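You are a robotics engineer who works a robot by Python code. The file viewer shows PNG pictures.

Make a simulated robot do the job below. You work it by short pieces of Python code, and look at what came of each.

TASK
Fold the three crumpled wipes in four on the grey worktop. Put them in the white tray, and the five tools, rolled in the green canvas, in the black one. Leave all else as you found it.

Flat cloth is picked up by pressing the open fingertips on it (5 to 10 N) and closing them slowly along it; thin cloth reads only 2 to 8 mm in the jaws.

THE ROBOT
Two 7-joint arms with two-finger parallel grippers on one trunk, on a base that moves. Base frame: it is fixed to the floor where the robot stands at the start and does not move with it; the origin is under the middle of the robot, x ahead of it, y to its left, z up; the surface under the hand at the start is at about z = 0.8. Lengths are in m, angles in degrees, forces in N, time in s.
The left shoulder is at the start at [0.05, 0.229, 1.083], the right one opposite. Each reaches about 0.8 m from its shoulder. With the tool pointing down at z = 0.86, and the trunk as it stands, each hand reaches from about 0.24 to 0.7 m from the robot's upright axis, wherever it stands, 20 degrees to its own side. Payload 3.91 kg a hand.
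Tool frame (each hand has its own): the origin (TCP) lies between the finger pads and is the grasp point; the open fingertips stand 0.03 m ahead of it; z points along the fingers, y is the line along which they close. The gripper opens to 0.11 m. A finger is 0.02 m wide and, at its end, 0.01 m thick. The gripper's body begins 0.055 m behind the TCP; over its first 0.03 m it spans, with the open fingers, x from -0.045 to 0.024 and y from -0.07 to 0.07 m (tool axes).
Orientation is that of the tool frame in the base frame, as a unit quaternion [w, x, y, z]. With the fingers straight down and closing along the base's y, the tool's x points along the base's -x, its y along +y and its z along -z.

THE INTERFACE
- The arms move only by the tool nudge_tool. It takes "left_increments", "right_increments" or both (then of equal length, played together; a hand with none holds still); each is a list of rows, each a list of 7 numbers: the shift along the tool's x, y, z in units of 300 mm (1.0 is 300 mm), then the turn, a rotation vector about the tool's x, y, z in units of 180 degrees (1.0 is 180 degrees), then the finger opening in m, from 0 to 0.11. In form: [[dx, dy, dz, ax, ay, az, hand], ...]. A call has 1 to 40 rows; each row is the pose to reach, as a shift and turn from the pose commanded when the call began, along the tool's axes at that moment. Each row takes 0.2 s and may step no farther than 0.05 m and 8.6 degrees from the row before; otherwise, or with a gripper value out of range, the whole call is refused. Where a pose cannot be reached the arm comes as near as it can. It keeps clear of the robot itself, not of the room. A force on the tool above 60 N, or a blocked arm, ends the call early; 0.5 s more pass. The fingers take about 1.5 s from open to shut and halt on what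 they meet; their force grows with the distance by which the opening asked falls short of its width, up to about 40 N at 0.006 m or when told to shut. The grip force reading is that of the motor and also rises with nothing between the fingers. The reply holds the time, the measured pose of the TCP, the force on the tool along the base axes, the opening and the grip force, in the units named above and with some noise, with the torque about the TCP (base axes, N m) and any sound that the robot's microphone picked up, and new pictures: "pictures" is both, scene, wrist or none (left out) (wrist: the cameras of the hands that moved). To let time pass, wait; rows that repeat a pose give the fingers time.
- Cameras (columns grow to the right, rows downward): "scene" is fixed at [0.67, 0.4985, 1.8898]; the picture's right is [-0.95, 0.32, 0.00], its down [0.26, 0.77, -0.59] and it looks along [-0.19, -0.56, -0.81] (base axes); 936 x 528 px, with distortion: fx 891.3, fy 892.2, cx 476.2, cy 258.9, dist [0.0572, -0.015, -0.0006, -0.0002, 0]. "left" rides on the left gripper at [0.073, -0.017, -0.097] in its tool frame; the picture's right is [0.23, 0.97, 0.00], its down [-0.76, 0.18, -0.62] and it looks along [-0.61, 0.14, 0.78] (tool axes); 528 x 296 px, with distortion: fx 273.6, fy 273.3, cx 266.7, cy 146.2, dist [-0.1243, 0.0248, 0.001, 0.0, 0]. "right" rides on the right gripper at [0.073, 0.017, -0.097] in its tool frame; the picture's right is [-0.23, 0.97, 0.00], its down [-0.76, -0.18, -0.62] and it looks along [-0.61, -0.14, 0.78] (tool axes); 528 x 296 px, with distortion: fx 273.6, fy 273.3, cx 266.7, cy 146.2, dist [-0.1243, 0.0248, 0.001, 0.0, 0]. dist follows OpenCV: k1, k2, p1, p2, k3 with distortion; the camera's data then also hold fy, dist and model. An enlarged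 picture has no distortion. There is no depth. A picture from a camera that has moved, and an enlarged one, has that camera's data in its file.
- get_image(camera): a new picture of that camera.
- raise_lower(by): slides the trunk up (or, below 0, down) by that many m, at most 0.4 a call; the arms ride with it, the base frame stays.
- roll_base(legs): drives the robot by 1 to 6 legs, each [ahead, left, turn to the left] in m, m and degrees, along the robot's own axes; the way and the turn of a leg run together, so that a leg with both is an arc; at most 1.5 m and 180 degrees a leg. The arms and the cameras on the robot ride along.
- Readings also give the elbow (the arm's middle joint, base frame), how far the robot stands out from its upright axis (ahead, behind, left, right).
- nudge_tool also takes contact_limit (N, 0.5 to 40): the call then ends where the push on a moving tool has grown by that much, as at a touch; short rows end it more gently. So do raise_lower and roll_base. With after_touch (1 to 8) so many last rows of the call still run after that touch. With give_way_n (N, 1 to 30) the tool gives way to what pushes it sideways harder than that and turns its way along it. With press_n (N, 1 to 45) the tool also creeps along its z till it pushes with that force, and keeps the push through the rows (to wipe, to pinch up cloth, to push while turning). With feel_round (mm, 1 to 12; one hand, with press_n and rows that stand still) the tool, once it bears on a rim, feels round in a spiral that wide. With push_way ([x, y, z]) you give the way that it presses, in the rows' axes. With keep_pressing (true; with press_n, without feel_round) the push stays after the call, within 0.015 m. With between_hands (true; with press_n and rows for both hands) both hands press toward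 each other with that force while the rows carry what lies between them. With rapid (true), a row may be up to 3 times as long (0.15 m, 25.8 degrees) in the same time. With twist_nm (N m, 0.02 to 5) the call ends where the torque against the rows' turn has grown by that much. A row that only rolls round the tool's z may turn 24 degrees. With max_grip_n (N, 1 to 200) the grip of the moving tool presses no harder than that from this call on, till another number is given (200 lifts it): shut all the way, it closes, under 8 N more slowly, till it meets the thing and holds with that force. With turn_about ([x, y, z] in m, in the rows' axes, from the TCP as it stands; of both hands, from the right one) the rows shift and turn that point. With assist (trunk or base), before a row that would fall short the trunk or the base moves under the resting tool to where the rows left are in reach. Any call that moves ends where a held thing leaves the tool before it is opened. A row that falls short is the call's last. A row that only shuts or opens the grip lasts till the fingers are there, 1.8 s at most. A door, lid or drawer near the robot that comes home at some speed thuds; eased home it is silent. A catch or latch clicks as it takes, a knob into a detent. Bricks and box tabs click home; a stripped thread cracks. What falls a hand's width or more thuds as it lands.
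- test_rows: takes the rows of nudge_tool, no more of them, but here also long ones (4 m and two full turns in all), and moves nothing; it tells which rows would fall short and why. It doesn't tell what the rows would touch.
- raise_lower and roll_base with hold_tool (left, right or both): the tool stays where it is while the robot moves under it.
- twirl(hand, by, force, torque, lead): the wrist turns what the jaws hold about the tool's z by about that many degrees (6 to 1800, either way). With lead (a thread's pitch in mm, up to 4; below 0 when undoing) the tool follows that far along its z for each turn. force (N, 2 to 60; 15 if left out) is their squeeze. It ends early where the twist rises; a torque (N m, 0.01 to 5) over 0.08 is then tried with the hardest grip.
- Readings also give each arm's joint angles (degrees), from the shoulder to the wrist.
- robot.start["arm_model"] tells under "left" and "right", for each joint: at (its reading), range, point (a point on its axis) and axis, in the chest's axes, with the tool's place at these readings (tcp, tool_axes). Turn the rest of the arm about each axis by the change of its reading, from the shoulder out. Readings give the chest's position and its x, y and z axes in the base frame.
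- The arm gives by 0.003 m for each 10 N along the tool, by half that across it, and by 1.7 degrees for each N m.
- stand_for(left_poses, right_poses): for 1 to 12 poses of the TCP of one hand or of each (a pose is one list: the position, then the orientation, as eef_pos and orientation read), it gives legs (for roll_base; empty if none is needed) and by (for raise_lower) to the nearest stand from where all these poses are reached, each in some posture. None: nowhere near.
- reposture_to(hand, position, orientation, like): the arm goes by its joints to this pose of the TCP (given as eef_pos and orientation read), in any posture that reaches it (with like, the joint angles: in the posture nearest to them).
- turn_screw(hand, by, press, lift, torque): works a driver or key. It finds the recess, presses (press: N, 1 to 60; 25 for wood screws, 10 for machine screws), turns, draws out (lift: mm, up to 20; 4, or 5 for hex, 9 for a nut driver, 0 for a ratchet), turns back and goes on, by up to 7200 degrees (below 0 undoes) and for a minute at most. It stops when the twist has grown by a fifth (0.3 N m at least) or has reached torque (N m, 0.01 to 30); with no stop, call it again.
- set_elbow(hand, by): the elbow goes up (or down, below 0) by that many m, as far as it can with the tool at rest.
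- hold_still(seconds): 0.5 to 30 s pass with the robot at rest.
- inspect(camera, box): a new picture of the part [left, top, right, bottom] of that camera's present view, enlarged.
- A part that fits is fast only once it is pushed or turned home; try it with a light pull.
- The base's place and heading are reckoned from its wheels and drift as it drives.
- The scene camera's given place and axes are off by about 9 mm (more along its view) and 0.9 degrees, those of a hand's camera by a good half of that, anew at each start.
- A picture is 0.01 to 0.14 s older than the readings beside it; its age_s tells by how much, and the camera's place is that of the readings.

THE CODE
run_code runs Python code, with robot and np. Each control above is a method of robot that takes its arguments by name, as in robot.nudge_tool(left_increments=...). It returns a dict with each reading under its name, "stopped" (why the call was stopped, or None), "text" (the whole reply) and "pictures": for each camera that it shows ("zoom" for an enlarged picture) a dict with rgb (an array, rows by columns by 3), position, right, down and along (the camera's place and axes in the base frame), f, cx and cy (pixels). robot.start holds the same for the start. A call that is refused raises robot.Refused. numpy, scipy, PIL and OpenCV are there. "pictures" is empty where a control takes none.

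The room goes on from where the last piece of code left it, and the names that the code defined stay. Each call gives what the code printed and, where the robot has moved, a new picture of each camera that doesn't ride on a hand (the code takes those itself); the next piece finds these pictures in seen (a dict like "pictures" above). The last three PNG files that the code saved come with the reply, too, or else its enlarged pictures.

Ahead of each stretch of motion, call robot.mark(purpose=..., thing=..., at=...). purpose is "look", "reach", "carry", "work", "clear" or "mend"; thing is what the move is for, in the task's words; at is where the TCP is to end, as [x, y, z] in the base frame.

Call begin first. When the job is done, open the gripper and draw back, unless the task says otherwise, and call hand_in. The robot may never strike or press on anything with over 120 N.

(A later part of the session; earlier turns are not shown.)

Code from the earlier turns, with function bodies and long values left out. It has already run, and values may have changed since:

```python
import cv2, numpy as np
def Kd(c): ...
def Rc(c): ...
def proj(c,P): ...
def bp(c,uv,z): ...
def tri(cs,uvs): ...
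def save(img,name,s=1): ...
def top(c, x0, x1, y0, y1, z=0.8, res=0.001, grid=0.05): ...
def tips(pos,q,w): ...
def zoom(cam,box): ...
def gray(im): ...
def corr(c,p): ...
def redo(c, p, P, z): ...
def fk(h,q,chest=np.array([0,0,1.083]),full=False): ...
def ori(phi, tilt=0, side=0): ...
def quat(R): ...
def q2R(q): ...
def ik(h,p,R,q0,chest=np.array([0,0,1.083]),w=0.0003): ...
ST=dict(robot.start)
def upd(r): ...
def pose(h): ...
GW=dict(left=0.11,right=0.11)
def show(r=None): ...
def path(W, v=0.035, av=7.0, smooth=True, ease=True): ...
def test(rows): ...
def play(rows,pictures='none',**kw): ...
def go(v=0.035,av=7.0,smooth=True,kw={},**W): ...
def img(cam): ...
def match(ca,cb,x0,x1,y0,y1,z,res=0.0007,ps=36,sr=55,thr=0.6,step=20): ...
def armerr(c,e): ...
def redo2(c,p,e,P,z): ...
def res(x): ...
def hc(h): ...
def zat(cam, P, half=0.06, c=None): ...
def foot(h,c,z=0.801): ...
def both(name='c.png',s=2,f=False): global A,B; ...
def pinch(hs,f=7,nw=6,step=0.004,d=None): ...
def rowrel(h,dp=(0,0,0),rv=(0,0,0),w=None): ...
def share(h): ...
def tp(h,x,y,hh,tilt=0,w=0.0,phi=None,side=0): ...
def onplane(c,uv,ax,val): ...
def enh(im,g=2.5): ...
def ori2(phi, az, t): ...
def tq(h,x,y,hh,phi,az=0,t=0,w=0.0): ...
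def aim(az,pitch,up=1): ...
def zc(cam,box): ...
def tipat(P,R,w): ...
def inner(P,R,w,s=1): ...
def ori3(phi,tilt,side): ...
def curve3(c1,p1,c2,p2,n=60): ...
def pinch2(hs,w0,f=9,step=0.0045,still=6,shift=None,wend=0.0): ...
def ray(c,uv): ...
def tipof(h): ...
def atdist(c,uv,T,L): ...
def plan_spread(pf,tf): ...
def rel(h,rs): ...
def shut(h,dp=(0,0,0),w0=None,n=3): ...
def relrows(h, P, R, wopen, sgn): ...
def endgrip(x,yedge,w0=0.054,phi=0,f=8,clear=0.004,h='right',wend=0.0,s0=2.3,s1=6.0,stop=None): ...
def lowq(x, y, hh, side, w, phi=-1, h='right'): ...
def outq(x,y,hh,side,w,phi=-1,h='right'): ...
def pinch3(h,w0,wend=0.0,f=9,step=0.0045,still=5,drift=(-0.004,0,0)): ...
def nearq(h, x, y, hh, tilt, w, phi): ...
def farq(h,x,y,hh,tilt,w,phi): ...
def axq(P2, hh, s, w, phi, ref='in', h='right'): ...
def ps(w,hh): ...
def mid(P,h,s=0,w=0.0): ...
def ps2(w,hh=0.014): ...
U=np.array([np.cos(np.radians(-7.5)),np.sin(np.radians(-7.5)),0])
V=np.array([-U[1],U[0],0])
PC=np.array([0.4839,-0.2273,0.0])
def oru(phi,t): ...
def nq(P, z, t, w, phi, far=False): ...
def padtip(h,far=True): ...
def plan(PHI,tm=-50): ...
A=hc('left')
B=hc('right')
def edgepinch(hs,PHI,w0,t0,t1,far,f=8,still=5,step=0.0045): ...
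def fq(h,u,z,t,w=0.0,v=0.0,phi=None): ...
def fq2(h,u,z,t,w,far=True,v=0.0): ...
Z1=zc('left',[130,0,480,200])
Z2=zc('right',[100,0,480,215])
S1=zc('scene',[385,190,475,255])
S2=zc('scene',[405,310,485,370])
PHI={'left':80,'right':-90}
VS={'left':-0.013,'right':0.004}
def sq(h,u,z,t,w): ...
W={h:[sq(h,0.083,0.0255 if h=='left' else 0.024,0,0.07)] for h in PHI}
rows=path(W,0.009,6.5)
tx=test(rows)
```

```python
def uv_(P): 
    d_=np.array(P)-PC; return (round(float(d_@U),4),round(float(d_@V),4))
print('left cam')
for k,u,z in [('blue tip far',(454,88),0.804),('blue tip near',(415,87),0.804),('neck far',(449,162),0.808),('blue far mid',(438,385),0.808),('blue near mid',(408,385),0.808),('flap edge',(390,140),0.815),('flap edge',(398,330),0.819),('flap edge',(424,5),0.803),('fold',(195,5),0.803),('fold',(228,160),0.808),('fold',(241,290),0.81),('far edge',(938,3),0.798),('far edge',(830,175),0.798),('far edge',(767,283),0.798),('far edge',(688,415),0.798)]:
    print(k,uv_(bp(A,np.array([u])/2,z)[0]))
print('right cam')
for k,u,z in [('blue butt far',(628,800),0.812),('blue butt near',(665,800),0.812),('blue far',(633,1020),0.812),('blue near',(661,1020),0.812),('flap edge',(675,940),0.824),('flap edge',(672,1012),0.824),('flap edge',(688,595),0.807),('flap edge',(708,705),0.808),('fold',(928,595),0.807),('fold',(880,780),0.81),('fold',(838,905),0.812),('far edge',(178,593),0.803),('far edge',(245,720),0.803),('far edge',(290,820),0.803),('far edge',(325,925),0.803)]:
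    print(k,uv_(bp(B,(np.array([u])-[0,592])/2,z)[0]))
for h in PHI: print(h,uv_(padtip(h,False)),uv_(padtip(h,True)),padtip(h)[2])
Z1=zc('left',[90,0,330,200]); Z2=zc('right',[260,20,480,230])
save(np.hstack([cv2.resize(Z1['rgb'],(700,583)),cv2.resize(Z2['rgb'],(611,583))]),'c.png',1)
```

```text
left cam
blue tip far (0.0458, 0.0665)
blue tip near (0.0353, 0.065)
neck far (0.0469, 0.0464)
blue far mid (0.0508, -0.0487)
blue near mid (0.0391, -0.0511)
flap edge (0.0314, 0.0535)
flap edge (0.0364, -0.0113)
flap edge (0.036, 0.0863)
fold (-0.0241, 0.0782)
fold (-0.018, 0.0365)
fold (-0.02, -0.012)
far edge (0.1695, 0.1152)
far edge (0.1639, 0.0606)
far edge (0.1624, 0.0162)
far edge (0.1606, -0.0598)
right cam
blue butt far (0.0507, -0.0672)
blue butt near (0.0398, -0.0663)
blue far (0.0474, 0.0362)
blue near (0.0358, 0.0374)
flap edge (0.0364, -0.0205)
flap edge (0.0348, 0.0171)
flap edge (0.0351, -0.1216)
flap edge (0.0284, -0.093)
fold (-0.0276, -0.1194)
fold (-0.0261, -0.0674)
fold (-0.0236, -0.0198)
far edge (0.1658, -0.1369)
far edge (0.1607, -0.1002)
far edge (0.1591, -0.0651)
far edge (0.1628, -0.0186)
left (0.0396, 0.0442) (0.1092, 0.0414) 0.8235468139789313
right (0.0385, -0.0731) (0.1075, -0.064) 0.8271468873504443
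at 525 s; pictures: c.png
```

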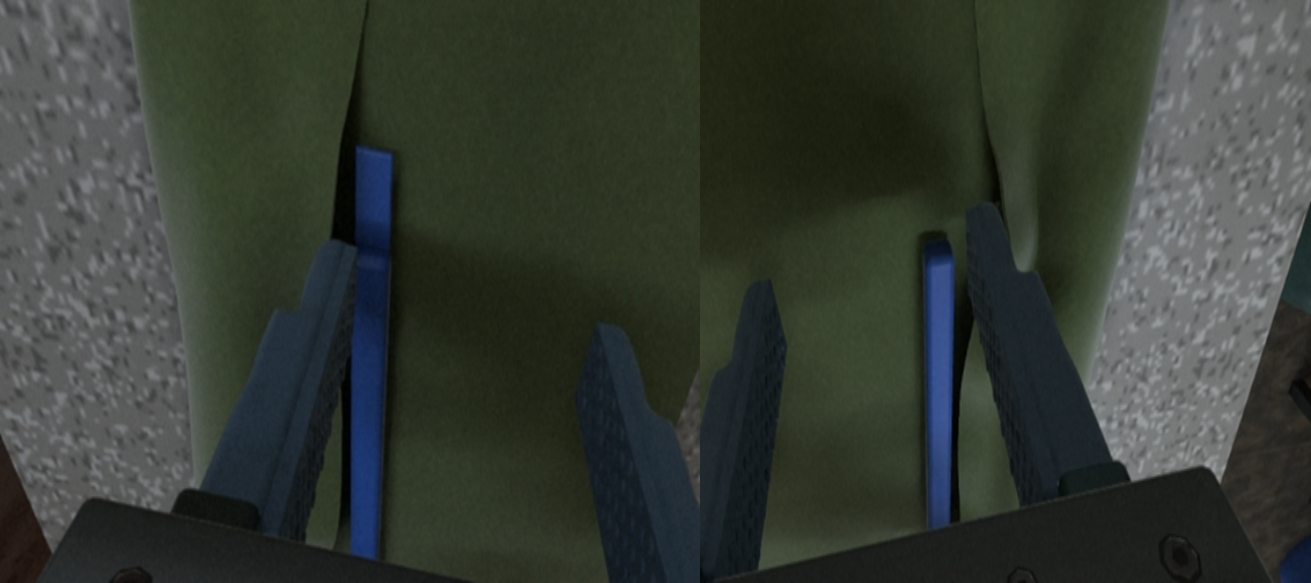

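```python
def cq(h,u,v,z,t,w,phi=None):
    P=PC+u*U+v*V; return tipat([P[0],P[1],z],oru(PHI[h] if phi is None else phi,t),w)
def pq(h,u,v,z,t,w,far,phi=None):
    return nq(PC+u*U+v*V,z,t,w,PHI[h] if phi is None else phi,far)
PHI={'left':83,'right':-95}
robot.mark(purpose='mend',thing='blue tool, back under the flap',at=list(map(float,cq('left',0.006,-0.005,0.8015,0,0.05)[0])))
W={'left':[cq('left',0.072,0.042,0.838,0,0.074,81),cq('left',0.025,0.005,0.840,0,0.09),cq('left',0.013,-0.005,0.822,0,0.092),cq('left',0.013,-0.005,0.8015,0,0.092)],
   'right':[cq('right',0.078,-0.075,0.842,0,0.068,-91),cq('right',0.115,-0.100,0.848,-1,0.058,-93),cq('right',0.132,-0.104,0.843,-2,0.054),cq('right',0.138,-0.104,0.838,-2,0.052)]}
rows=path(W,0.02,6.5); tx=test(rows); print(len(rows['left']),tx)
if 'every' in tx:
    r=play(rows); show(r)
    A=hc('left'); a0=A['rgb']
    if abs(ST['left_wrist_force'][2])<3:
        rows=path({'left':[cq('left',0.0065,-0.005,0.8015,0,0.050)]},0.0016,6.5)
        r=play(rows); show(r)
    A=hc('left'); save(np.vstack([a0,A['rgb']]),'c.png',2)
    S=zc('scene',[300,190,560,400]); save(S['rgb'],'s.png',1.2)
```

```text
8 every row is in reach
TXT ["left joints allow a turn about the tool's z of: [330.0, -10.0]", "right joints allow a turn about the tool's z of: [40.0, -310.0]"]
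left [ 0.4958 -0.2336  0.831 ] z [ 0.  0. -1.] phi 83 w 0.0922 gf 0.2 F [-0.5, 0.3, 0.8] elb [0.428, 0.0431, 1.1159] q [96.8, 12.6, -109.9, 94.7, -84.8, 71.3, 163.0]
right [ 0.6078 -0.3484  0.8677] z [-0.04  0.   -1.  ] phi -95 w 0.0516 gf 0.1 F [0.0, 0.0, 0.5] elb [0.4099, -0.537, 1.171] q [108.6, 16.7, -127.4, 75.1, -60.6, 67.2, 140.5]
t 527.2 base [0.0719, -0.2358, -0.3] out [0.6, 0.3, 0.34, 0.38] chest [0.0713, -0.2333, 1.0866]
TXT ["left joints allow a turn about the tool's z of: [330.0, -10.0]"]
left [ 0.4904 -0.2328  0.8314] z [ 0. -0. -1.] phi 83 w 0.0496 gf 0.3 F [-0.3, 0.7, 0.3] elb [0.4267, 0.0461, 1.1169] q [96.9, 13.1, -109.9, 96.2, -85.1, 70.9, 164.5]
right [ 0.6077 -0.3484  0.8679] z [-0.03  0.   -1.  ] phi -95 w 0.0516 gf 0.1 F [-0.1, 0.0, 0.4] elb [0.4089, -0.538, 1.172] q [108.7, 16.7, -127.4, 75.3, -60.6, 67.1, 140.5]
t 528.9 base [0.0719, -0.2358, -0.3] out [0.6, 0.3, 0.34, 0.38] chest [0.0712, -0.2332, 1.0867]
at 529 s; pictures: scene, c.png, s.png
```

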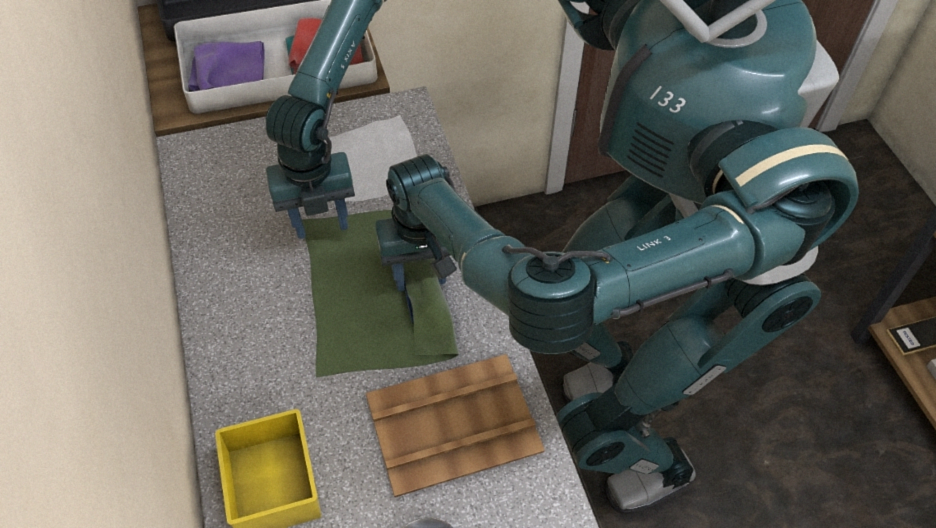

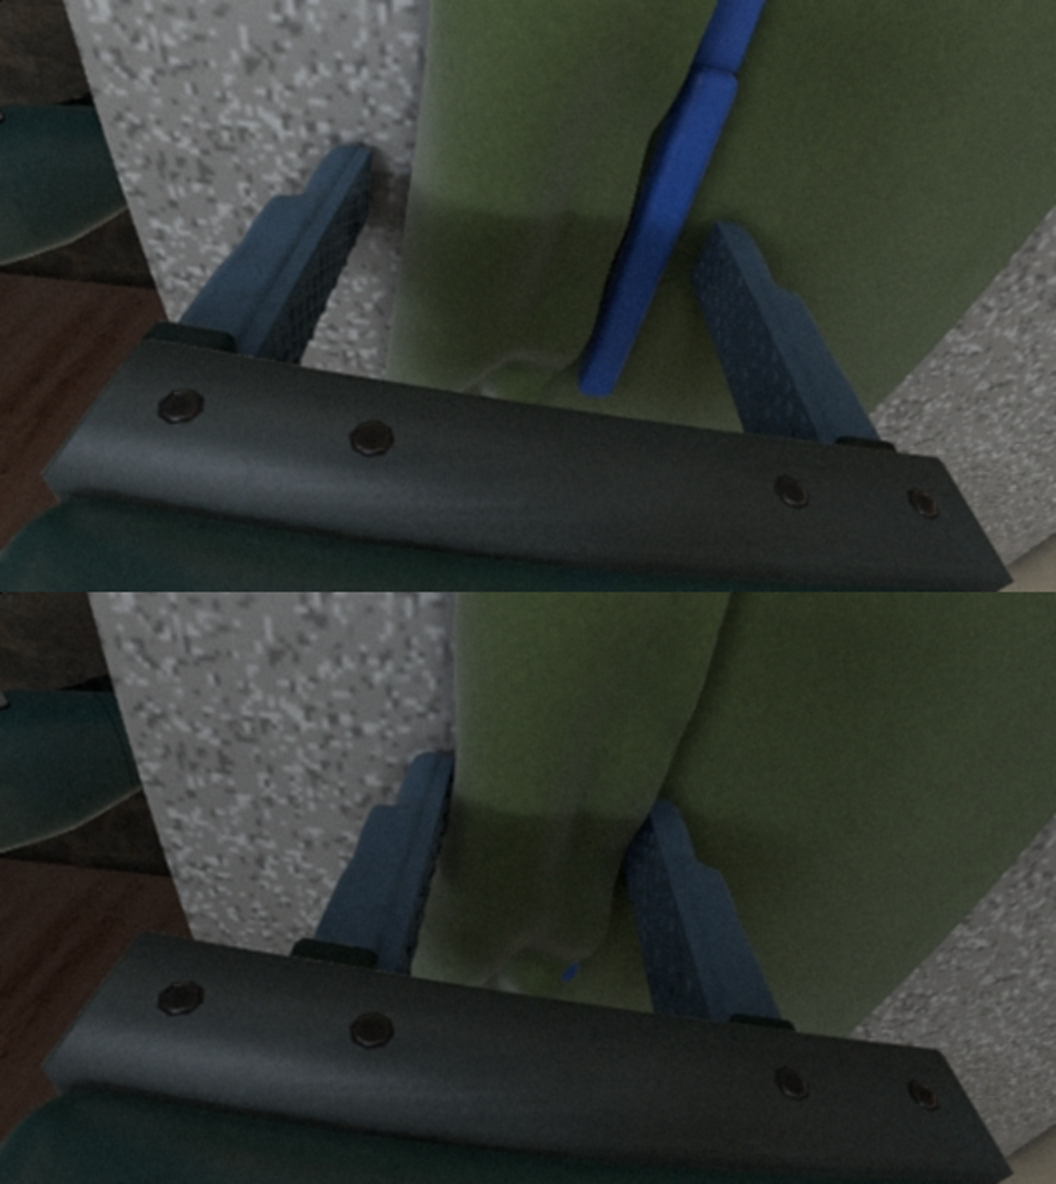

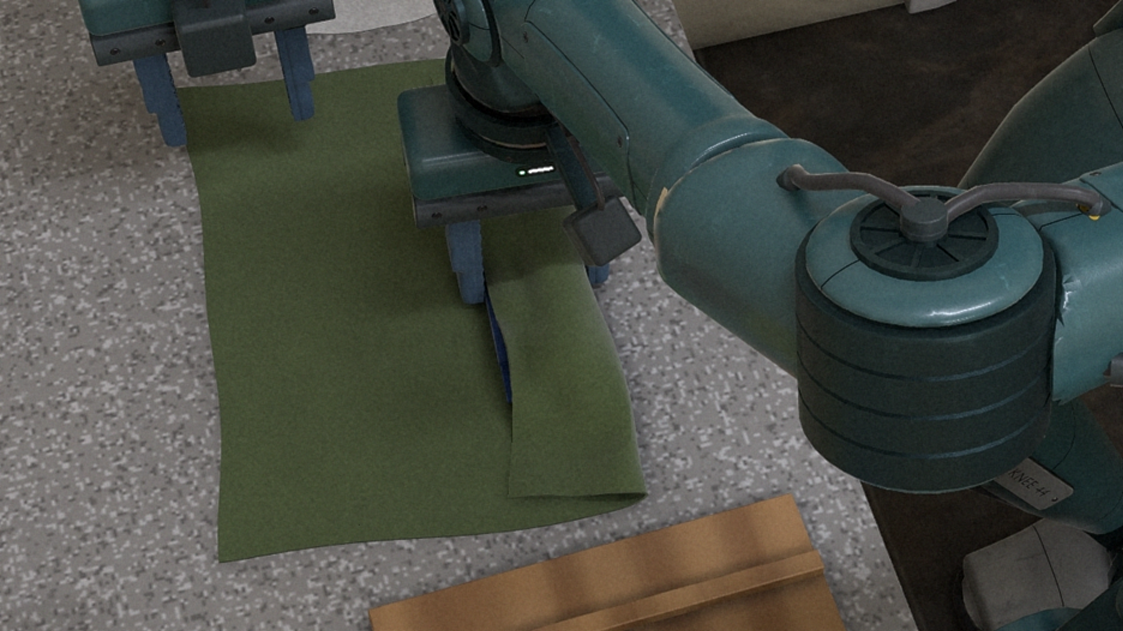

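```python
VG={'left':0.060,'right':-0.085}; UE={'left':0.168,'right':0.164}; Z0={'left':0.798,'right':0.803}
def plan2(PH1,PH2,tm):
    W={}
    for h in PH1:
        a,b=PH1[h],PH2[h]; z=Z0[h]; v=VG[h]
        W[h]=[pq(h,UE[h],v,z+0.04,-2,0.052,True,a),pq(h,UE[h],v,z+0.002,-2,0.052,True,a),pq(h,UE[h]-0.052,v,z,-5.5,0.0,False,a),
              cq(h,0.095,v,z+0.045,5,0,a),cq(h,0.04,v,z+0.075,tm*0.55,0,(a+b)/2),cq(h,-0.015,v,z+0.05,tm*0.9,0,b),cq(h,-0.034,v,z+0.024,tm,0,b),cq(h,-0.07,v,z+0.03,tm*0.6,0.03,b)]
    return W
for PH1,PH2,tm in [({'left':82.5,'right':-97.5},{'left':82.5,'right':-97.5},45),({'left':80,'right':-92},{'left':78,'right':-88},45),({'left':80,'right':-92},{'left':78,'right':-88},25)]:
    rows=path(plan2(PH1,PH2,tm),0.03,8.0); print(len(rows['left']),tm,test(rows))
ch=np.array(ST['chest position'])
for back in (0,0.08,0.15):
  for tm in (20,35,50):
    o=[]
    for h,ph in(('left',82.5),('right',-97.5)):
        p,R,_=cq(h,-0.034,VG[h],Z0[h]+0.024,tm,0,ph)
        q,e,ea=ik(h,p,R,np.array([75,30,-80,110,-100,95,150.]),ch-[back,0,0]); o.append((q.round(0).tolist(),round(e,4),round(ea,1)))
    print(back,tm,o)
```

```text
19 45 left hand would fall short: row 16 (row 16: joint 5, 7 at its end (1 is at the shoulder); short by 0.01 m and 1.0 degrees; another posture of the arm reaches the last pose; with assist the robot looks for a place from which the rows are in reach)
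right hand would fall short: row 14, 15, 16, 17, 18, 19 (row 14: joint 6, 7 at its end (1 is at the shoulder); short by 0.03 m and 6.0 degrees; another posture of the arm reaches the last pose; with assist the robot looks for a place from which the rows are in reach)
19 45 left hand would fall short: row 16 (row 16: joint 5, 7 at its end (1 is at the shoulder); short by 0.004 m and 1.0 degrees; another posture of the arm reaches the last pose; with assist the robot looks for a place from which the rows are in reach)
right hand would fall short: row 15, 16, 17, 18, 19 (row 15: joint 6, 7 at its end (1 is at the shoulder); short by 0.02 m and 4.0 degrees; another posture of the arm reaches the last pose; with assist the robot looks for a place from which the rows are in reach)
18 25 right hand would fall short: row 17, 18 (row 17: joint 6, 7 at its end (1 is at the shoulder); short by 0.019 m and 6.0 degrees; another posture of the arm reaches the last pose; with assist the robot looks for a place from which the rows are in reach)
0 20 [([66.0, 32.0, -79.0, 127.0, -127.0, 98.0, 171.0], np.float64(0.0), np.float64(0.0)), ([46.0, 26.0, -60.0, 130.0, -141.0, 114.0, 171.0], np.float64(0.01), np.float64(4.2))]
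0 35 [([56.0, 33.0, -79.0, 135.0, -152.0, 101.0, 171.0], np.float64(0.0), np.float64(0.0)), ([41.0, 26.0, -68.0, 136.0, -163.0, 114.0, 171.0], np.float64(0.009), np.float64(3.9))]
0 50 [([55.0, 35.0, -83.0, 139.0, -163.0, 98.0, 171.0], np.float64(0.0115), np.float64(7.0)), ([48.0, 27.0, -73.0, 138.0, -163.0, 114.0, 171.0], np.float64(0.0216), np.float64(12.7))]
0.08 20 [([74.0, 31.0, -83.0, 111.0, -122.0, 88.0, 161.0], np.float64(0.0), np.float64(0.0)), ([60.0, 25.0, -67.0, 114.0, -133.0, 106.0, 171.0], np.float64(0.0), np.float64(0.0))]
0.08 35 [([69.0, 34.0, -85.0, 121.0, -143.0, 86.0, 169.0], np.float64(0.0), np.float64(0.0)), ([52.0, 25.0, -69.0, 122.0, -155.0, 108.0, 171.0], np.float64(0.0), np.float64(0.0))]
0.08 50 [([62.0, 35.0, -86.0, 126.0, -163.0, 86.0, 171.0], np.float64(0.0034), np.float64(2.4)), ([54.0, 27.0, -75.0, 125.0, -163.0, 105.0, 171.0], np.float64(0.0114), np.float64(7.7))]
0.15 20 [([76.0, 26.0, -83.0, 95.0, -120.0, 82.0, 151.0], np.float64(0.0), np.float64(0.0)), ([76.0, 25.0, -82.0, 98.0, -122.0, 90.0, 169.0], np.float64(0.0), np.float64(0.0))]
0.15 35 [([72.0, 31.0, -84.0, 106.0, -139.0, 78.0, 160.0], np.float64(0.0), np.float64(0.0)), ([64.0, 25.0, -76.0, 108.0, -146.0, 95.0, 171.0], np.float64(0.0), np.float64(0.0))]
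0.15 50 [([66.0, 33.0, -87.0, 113.0, -161.0, 75.0, 169.0], np.float64(0.0), np.float64(0.0)), ([59.0, 26.0, -77.0, 113.0, -163.0, 95.0, 171.0], np.float64(0.0051), np.float64(3.8))]
at 529 s; pictures: scene
```

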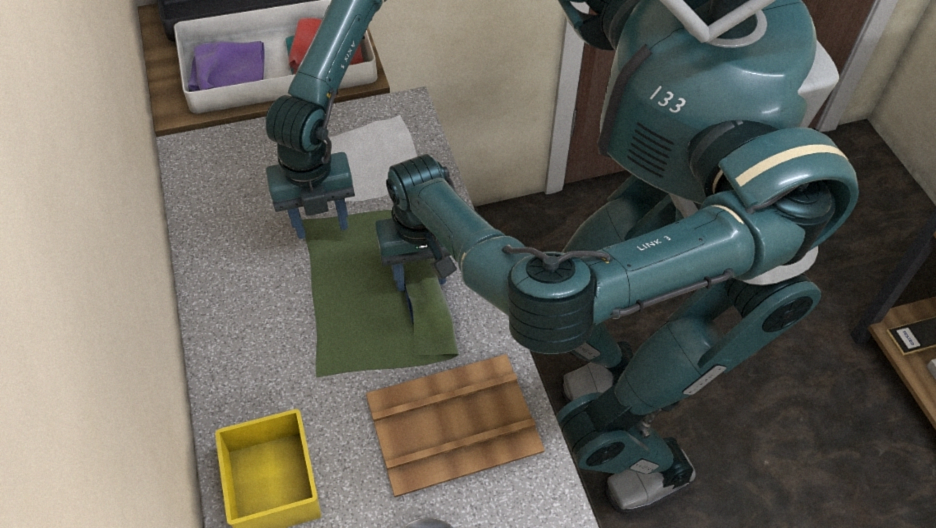

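```python
VG={'left':0.068,'right':-0.092}; UE={'left':0.169,'right':0.1645}
def appr():
    return {'left':[cq('left',0.0065,-0.005,0.812,0,0.062,83),cq('left',0.02,0.01,0.850,0,0.06,83),cq('left',0.09,0.066,0.850,-1,0.055,82.5),pq('left',UE['left'],VG['left'],0.826,-2,0.052,True,82.5)],
       'right':[cq('right',0.138,-0.104,0.840,-2,0.052,-88),cq('right',0.138,-0.104,0.842,-2,0.052,-25),cq('right',0.138,-0.100,0.840,-2,0.052,45),pq('right',UE['right'],VG['right'],0.831,-2,0.052,True,82.5)]}
rowsA=path(appr(),0.03,8.4); print(len(rowsA['left']),test(rowsA))
for tm,pl in((45,80),(38,80),(32,80)):
    Wp=plan2({'left':82.5,'right':82.5},{'left':pl,'right':82.5},tm)
    rr={h:[rowsA[h][i] for i in range(2,len(rowsA[h]),3)]+[rowsA[h][-1]]+Wp[h][1:] for h in Wp}
    print(tm,test(rr))
for tm in (20,35,50):
    p,R,_=cq('right',-0.034,VG['right'],Z0['right']+0.024,tm,0,82.5)
    q,e,ea=ik('right',p,R,np.array([95,20,-110,110,-80,70,-10.]),ch); print(tm,q.round(0),e,ea)
```

```text
23 every row is in reach
45 left hand would fall short: row 14 (row 14: joint 5, 7 at its end (1 is at the shoulder); short by 0.006 m and 1.0 degrees; another posture of the arm reaches the last pose; with assist the robot looks for a place from which the rows are in reach)
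38 every row is in reach
32 every row is in reach
20 [ 101.   27. -112.  130. -113.   78.   25.] 1.2157019129285882e-05 0.00681789121429542
35 [  96.   22. -114.  136. -131.   91.   37.] 1.7359736989954047e-05 0.009405606197454019
50 [  92.   14. -122.  138. -147.  106.   48.] 2.1930493313695718e-05 0.011307993359346399
at 529 s; pictures: scene
```

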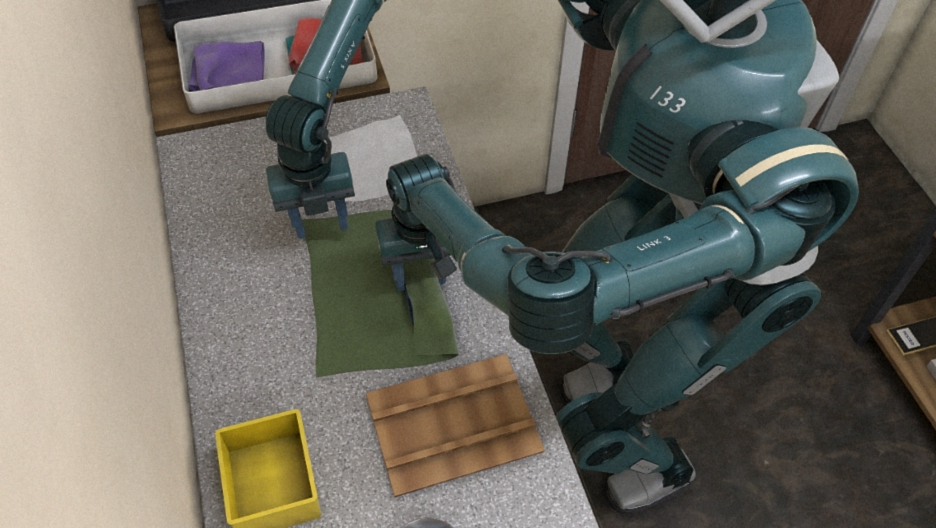

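```python
robot.mark(purpose='reach',thing='green canvas, far edge',at=list(map(float,appr()['left'][-1][0])))
r=upd(robot.nudge_tool(left_increments=[rowrel('left',w=0.062)],pictures='none')); GW['left']=0.062
rowsA=path(appr(),0.03,8.4)
r=play(rowsA); show(r)
PHI={'left':82.5,'right':82.5}
A=hc('left');B=hc('right')
save(np.vstack([foot('left',A,0.798),foot('right',B,0.803)]),'c.png',2)
S=zc('scene',[300,190,560,400]); save(S['rgb'],'s.png',1.2)
```

```text
TXT ["left joints allow a turn about the tool's z of: [300.0, -40.0]", "right joints allow a turn about the tool's z of: [220.0, -140.0]"]
left [ 0.6353 -0.179   0.8567] z [-0.04  0.   -1.  ] phi 82 w 0.0516 gf 0.2 F [-0.1, -0.1, 0.4] elb [0.431, 0.0279, 1.101] q [93.5, 9.8, -105.8, 59.4, -77.7, 80.2, 130.3]
right [ 0.6111 -0.3368  0.8616] z [-0.05  0.   -1.  ] phi 83 w 0.0516 gf 0.1 F [0.0, 0.1, 0.5] elb [0.4171, -0.549, 1.1189] q [97.4, 19.4, -109.4, 72.3, -75.8, 77.7, -33.1]
t 534.7 base [0.0719, -0.2358, -0.3] out [0.63, 0.3, 0.33, 0.38] chest [0.0712, -0.2332, 1.0876]
at 535 s; pictures: scene, c.png, s.png
```

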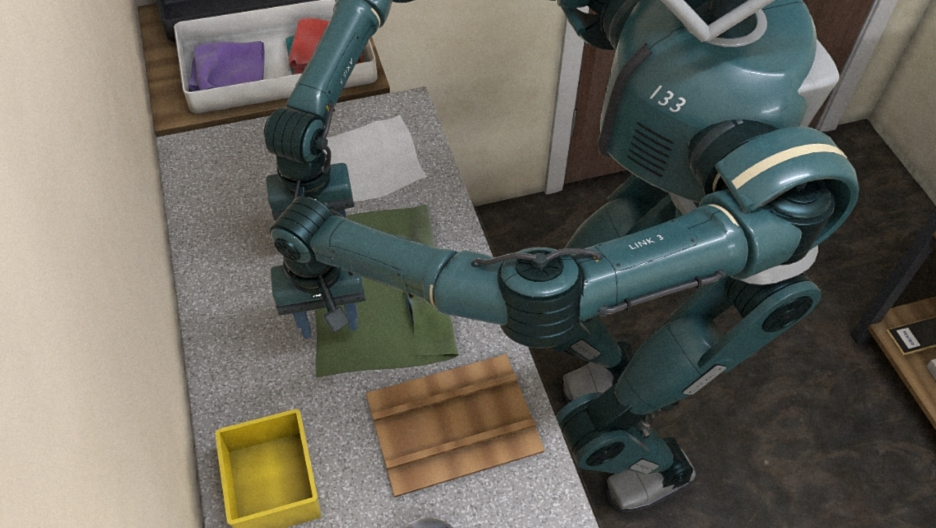

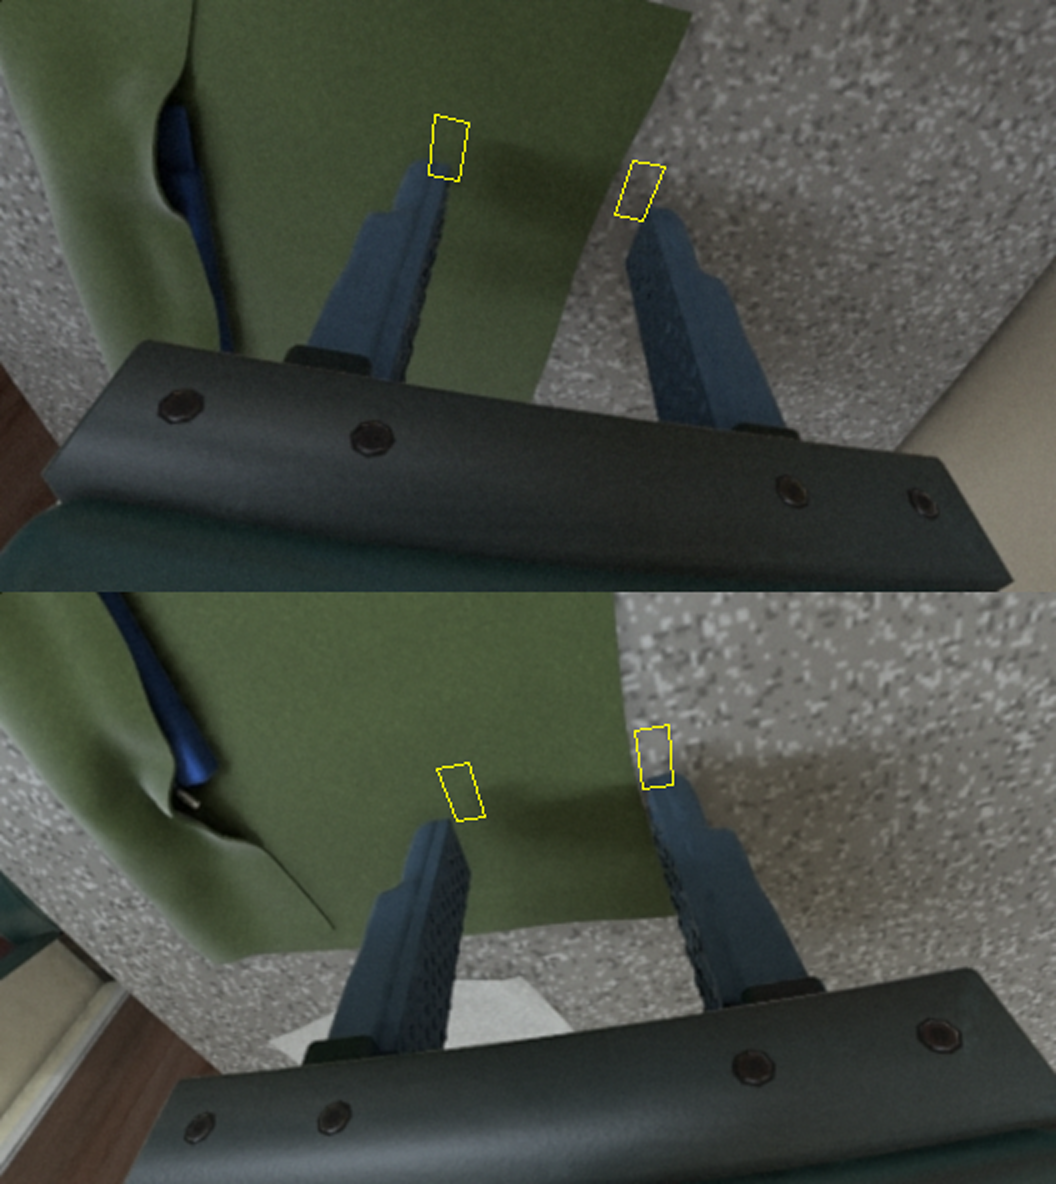

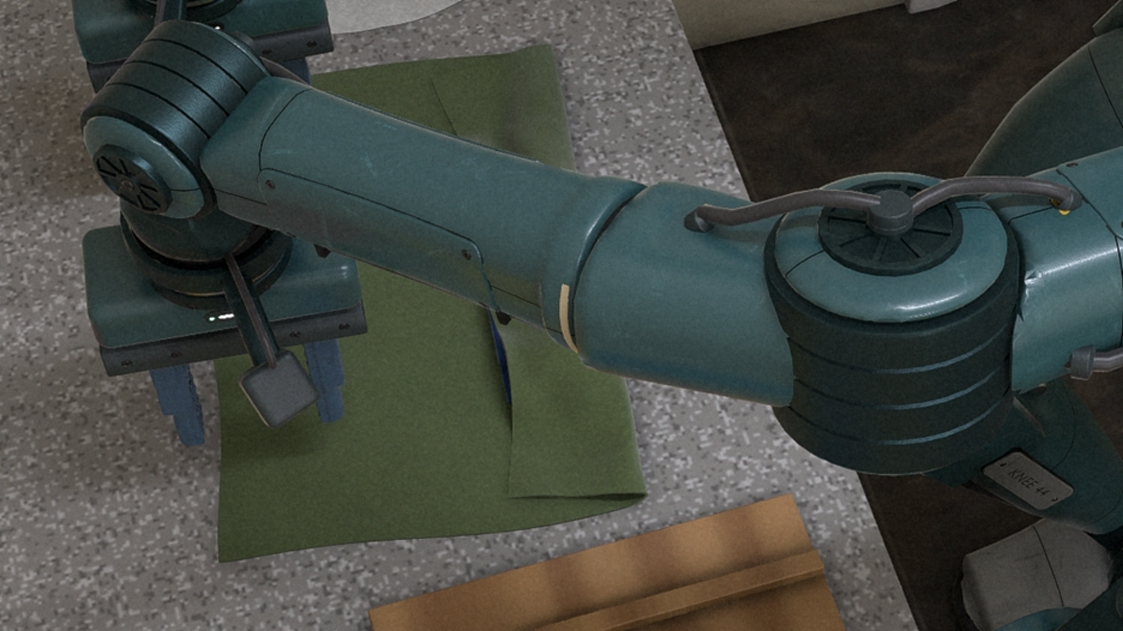

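```python
UE={'left':0.169,'right':0.166}
robot.mark(purpose='reach',thing='green canvas, far edge',at=list(map(float,pq('left',0.117,VG['left'],0.799,-5.5,0.0,False)[0])))
rows=path({h:[pq(h,UE[h],VG[h],Z0[h]+0.004,-2,0.052,True)] for h in PHI},0.012,6.0)
r=play(rows); show(r)
r=edgepinch(['left','right'],PHI,0.052,-2.0,-5.5,False)
both('c.png',2)
S=zc('scene',[300,190,560,400]); save(S['rgb'],'s.png',1.2)
```

```text
TXT ["left joints allow a turn about the tool's z of: [300.0, -40.0]", "right joints allow a turn about the tool's z of: [210.0, -140.0]"]
left [ 0.6358 -0.1783  0.8332] z [-0.03  0.01 -1.  ] phi 82 w 0.0516 gf 0.1 F [-0.2, 0.6, 0.4] elb [0.4321, 0.0241, 1.089] q [91.3, 9.1, -106.8, 58.2, -78.9, 78.3, 130.2]
right [ 0.6118 -0.3371  0.8385] z [-0.03  0.01 -1.  ] phi 83 w 0.0516 gf 0.0 F [0.0, 0.1, 0.4] elb [0.4179, -0.5491, 1.1068] q [95.1, 19.4, -110.2, 72.3, -77.6, 74.9, -32.8]
t 535.7 base [0.0719, -0.2358, -0.3] out [0.63, 0.3, 0.33, 0.38] chest [0.0712, -0.2332, 1.0876]
every row is in reach
TXT ["left joints allow a turn about the tool's z of: [300.0, -40.0]", "right joints allow a turn about the tool's z of: [210.0, -140.0]"]
left [ 0.6139 -0.1761  0.8271] z [-0.09  0.01 -1.  ] phi 83 w 0.0023 gf 40.1 F [1.3, -0.1, 7.1] elb [0.4302, 0.0349, 1.0859] q [90.8, 11.0, -106.7, 62.4, -77.7, 79.4, 132.2]
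right [ 0.5901 -0.3337  0.8347] z [-0.09  0.01 -1.  ] phi 82 w 0.0023 gf 40.1 F [1.5, 0.1, 6.9] elb [0.4172, -0.5541, 1.1051] q [94.7, 20.4, -109.9, 75.3, -76.2, 76.1, -30.7]
t 539.3 base [0.0719, -0.2358, -0.3] out [0.61, 0.3, 0.34, 0.39] chest [0.0703, -0.2333, 1.0874]
at 540 s; pictures: scene, c.png, s.png
```

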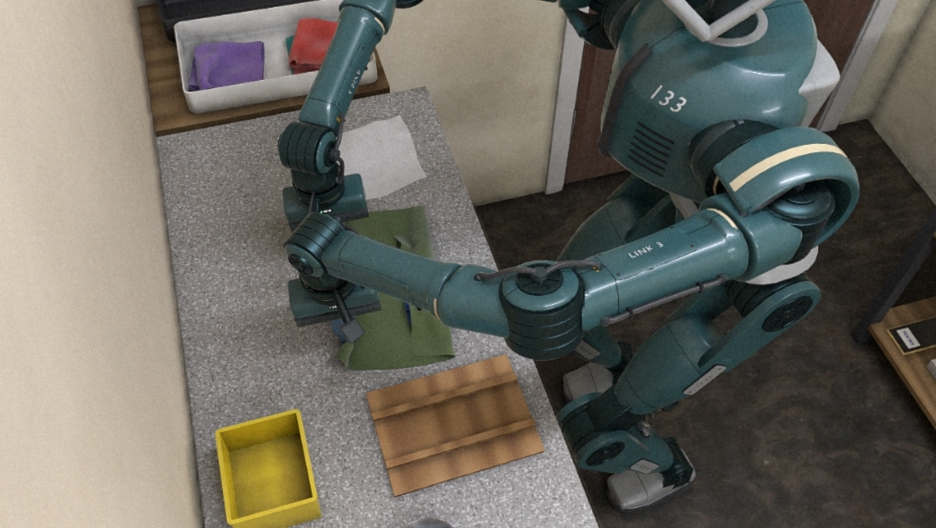

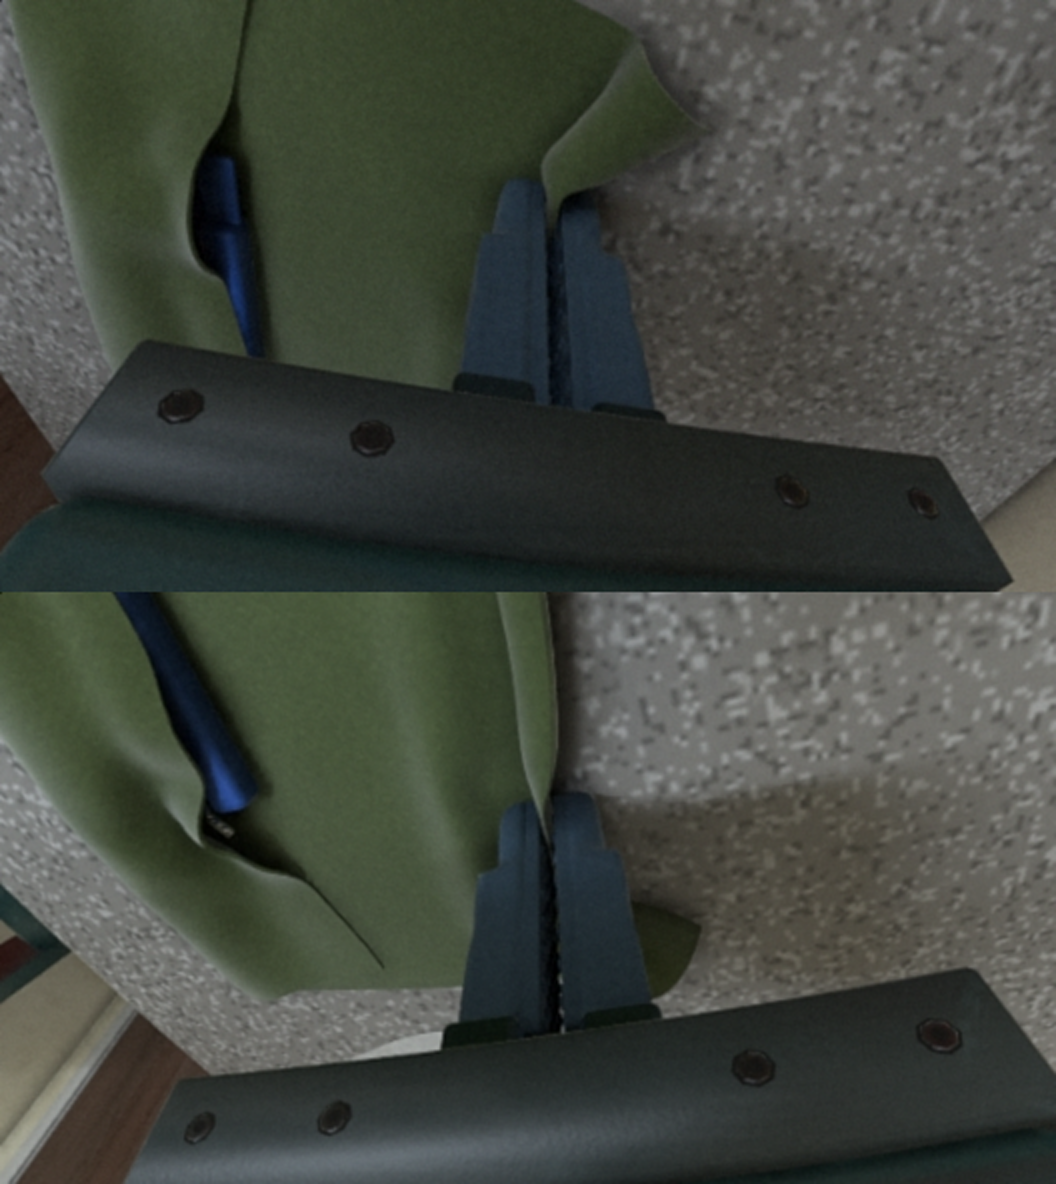

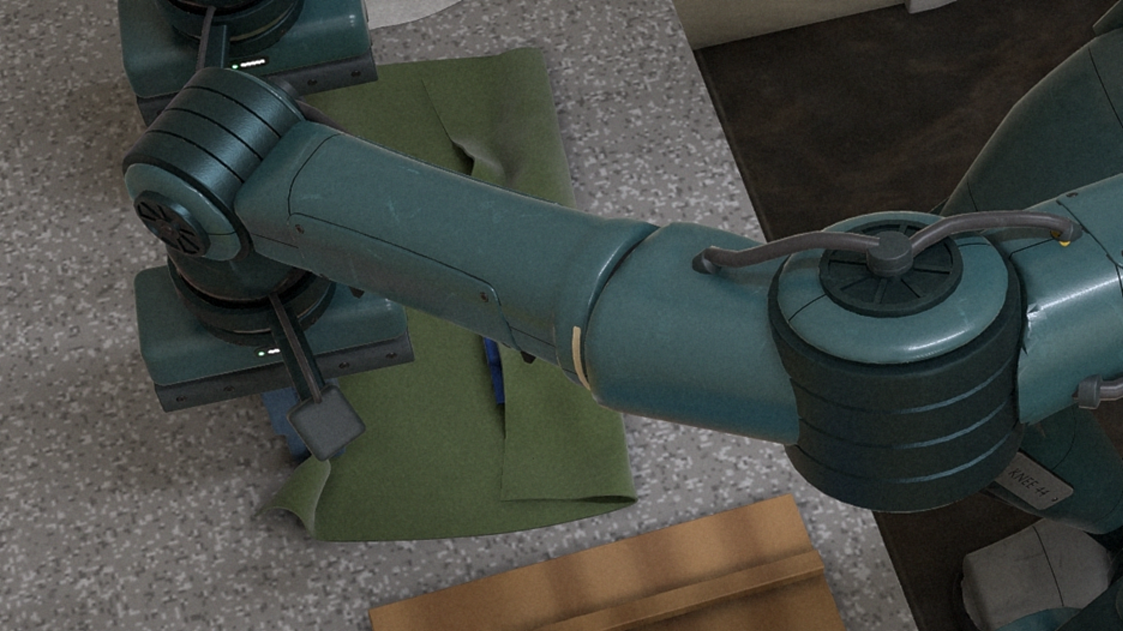

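```python
for h in PHI: print(h,uv_(tipof(h)),tipof(h)[2])
PH2={'left':80,'right':82.5}
robot.mark(purpose='work',thing='green canvas, long flap round the tools',at=list(map(float,cq('left',-0.018,VG['left'],0.798+0.040,37,0,80)[0])))
W={h:[cq(h,0.112,VG[h],Z0[h]+0.014,-3,0),cq(h,0.090,VG[h],Z0[h]+0.046,8,0),cq(h,0.045,VG[h],Z0[h]+0.068,22,0),cq(h,0.005,VG[h],Z0[h]+0.058,32,0,PH2[h]),cq(h,-0.018,VG[h],Z0[h]+0.040,37,0,PH2[h])] for h in PHI}
rows=path(W,0.017,6.0); tx=test(rows); print(len(rows['left']),tx)
if 'every' in tx:
    r=play(rows); show(r)
    both('c.png',2)
    S=zc('scene',[300,190,560,400]); save(S['rgb'],'s.png',1.2)
```

```text
left (0.1195, 0.0676) 0.7972190682087882
right (0.1165, -0.0915) 0.8048164832855491
13 every row is in reach
TXT ["left joints allow a turn about the tool's z of: [360.0, -20.0]", "right joints allow a turn about the tool's z of: [170.0, -250.0]"]
left [ 0.4561 -0.1548  0.8592] z [ 0.59 -0.07 -0.8 ] phi 81 w 0.0023 gf 39.9 F [-0.2, 1.0, 0.0] elb [0.3631, 0.1569, 0.9761] q [64.6, 35.3, -83.7, 134.9, -147.7, 96.6, 172.4]
right [ 0.4348 -0.3136  0.8639] z [ 0.59 -0.08 -0.8 ] phi 83 w 0.0023 gf 39.7 F [0.7, -0.1, 0.1] elb [0.4099, -0.5451, 1.1641] q [106.8, 18.4, -120.9, 135.1, -127.3, 83.2, 40.8]
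t 542.6 base [0.0719, -0.2358, -0.3] out [0.42, 0.3, 0.45, 0.38] chest [0.0713, -0.2333, 1.0876]
at 543 s; pictures: scene, c.png, s.png
```

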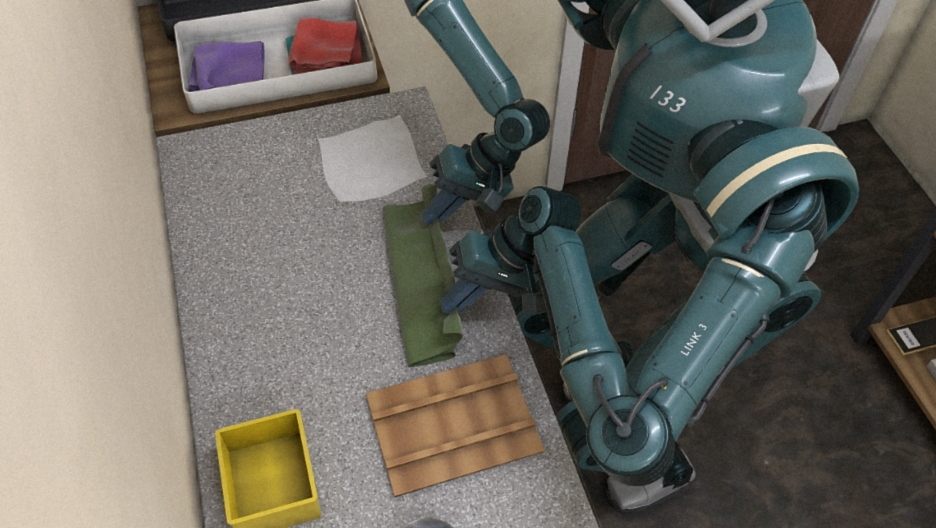

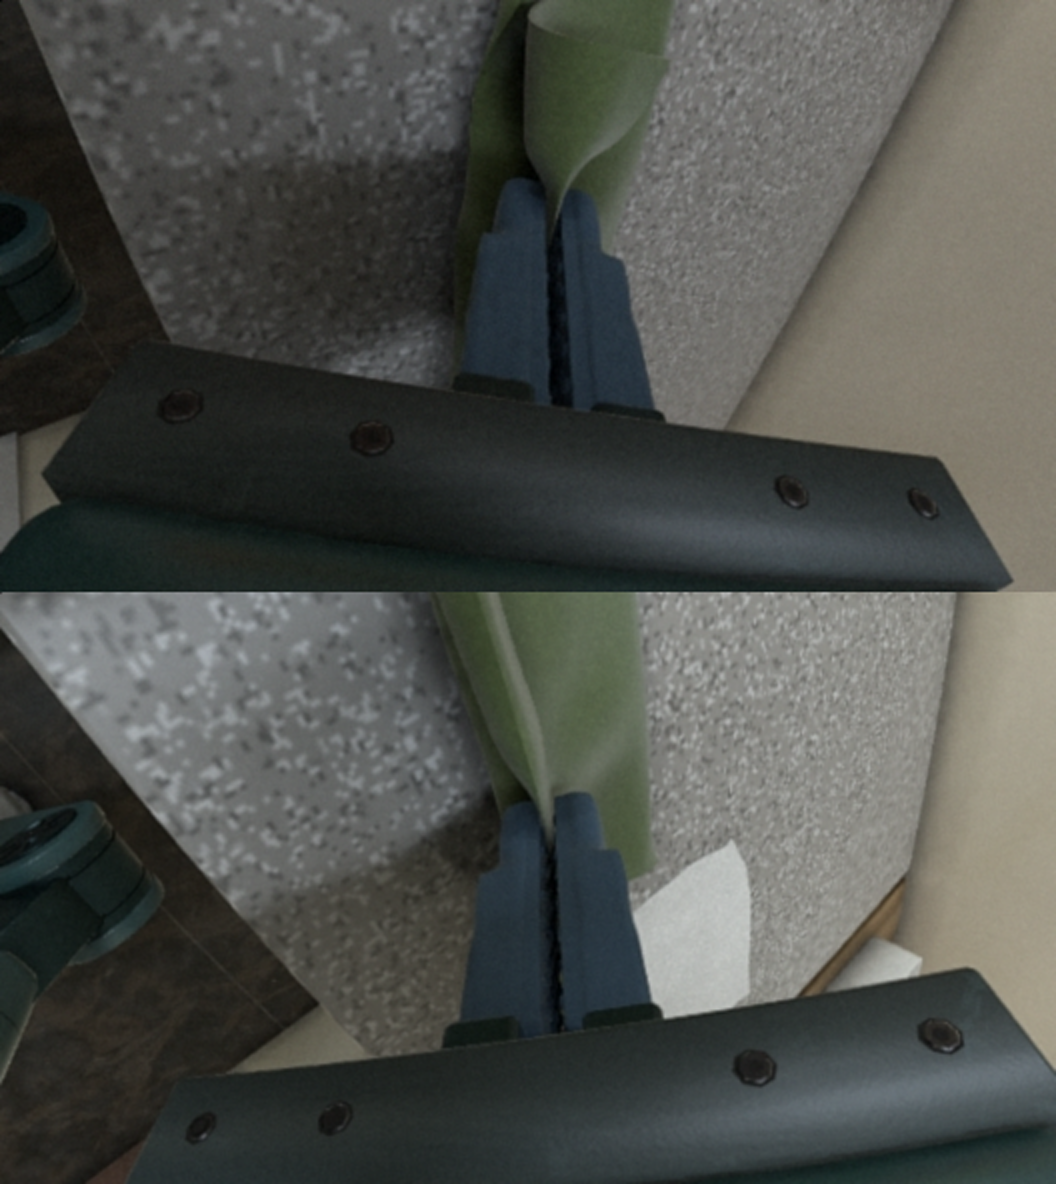

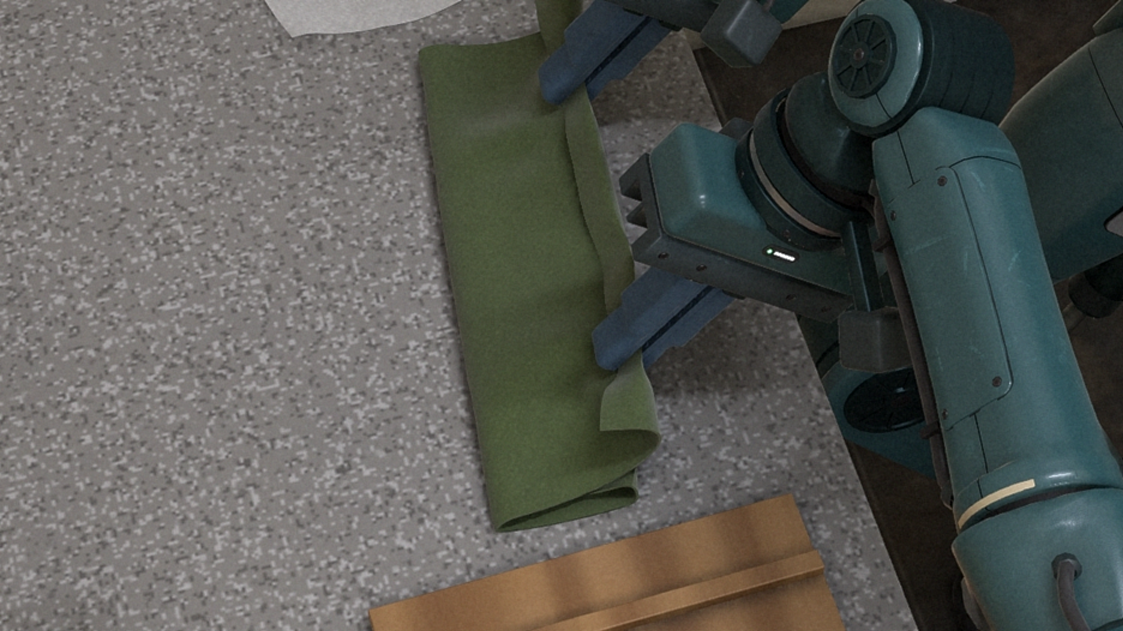

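```python
PH2={'left':77,'right':82.5}
robot.mark(purpose='work',thing='green canvas, long flap round the tools',at=list(map(float,cq('left',-0.045,VG['left'],0.798+0.020,32,0,77)[0])))
W={h:[cq(h,-0.034,VG[h],Z0[h]+0.029,34,0,PH2[h]),cq(h,-0.045,VG[h],Z0[h]+0.020,32,0,PH2[h])] for h in PHI}
rows=path(W,0.008,6.0); tx=test(rows); print(len(rows['left']),tx)
if 'every' in tx:
    r=play(rows); show(r)
    both('c.png',2)
    S=zc('scene',[300,190,560,400]); save(S['rgb'],'s.png',1.2)
```

```text
5 every row is in reach
TXT ["left joints allow a turn about the tool's z of: [360.0, -30.0]", "right joints allow a turn about the tool's z of: [160.0, -200.0]"]
left [ 0.4326 -0.152   0.8433] z [ 0.52 -0.07 -0.85] phi 78 w 0.0023 gf 39.2 F [0.1, 0.9, -0.1] elb [0.3591, 0.1591, 0.9699] q [63.0, 35.6, -84.7, 136.5, -145.1, 97.5, 171.0]
right [ 0.4123 -0.3113  0.8479] z [ 0.53 -0.06 -0.85] phi 82 w 0.0023 gf 40.3 F [0.7, -0.1, 0.2] elb [0.413, -0.5451, 1.15] q [104.0, 18.3, -120.5, 136.3, -126.2, 82.5, 42.6]
t 544.2 base [0.0719, -0.2358, -0.3] out [0.4, 0.3, 0.45, 0.38] chest [0.0713, -0.2333, 1.0876]
at 544 s; pictures: scene, c.png, s.png
```

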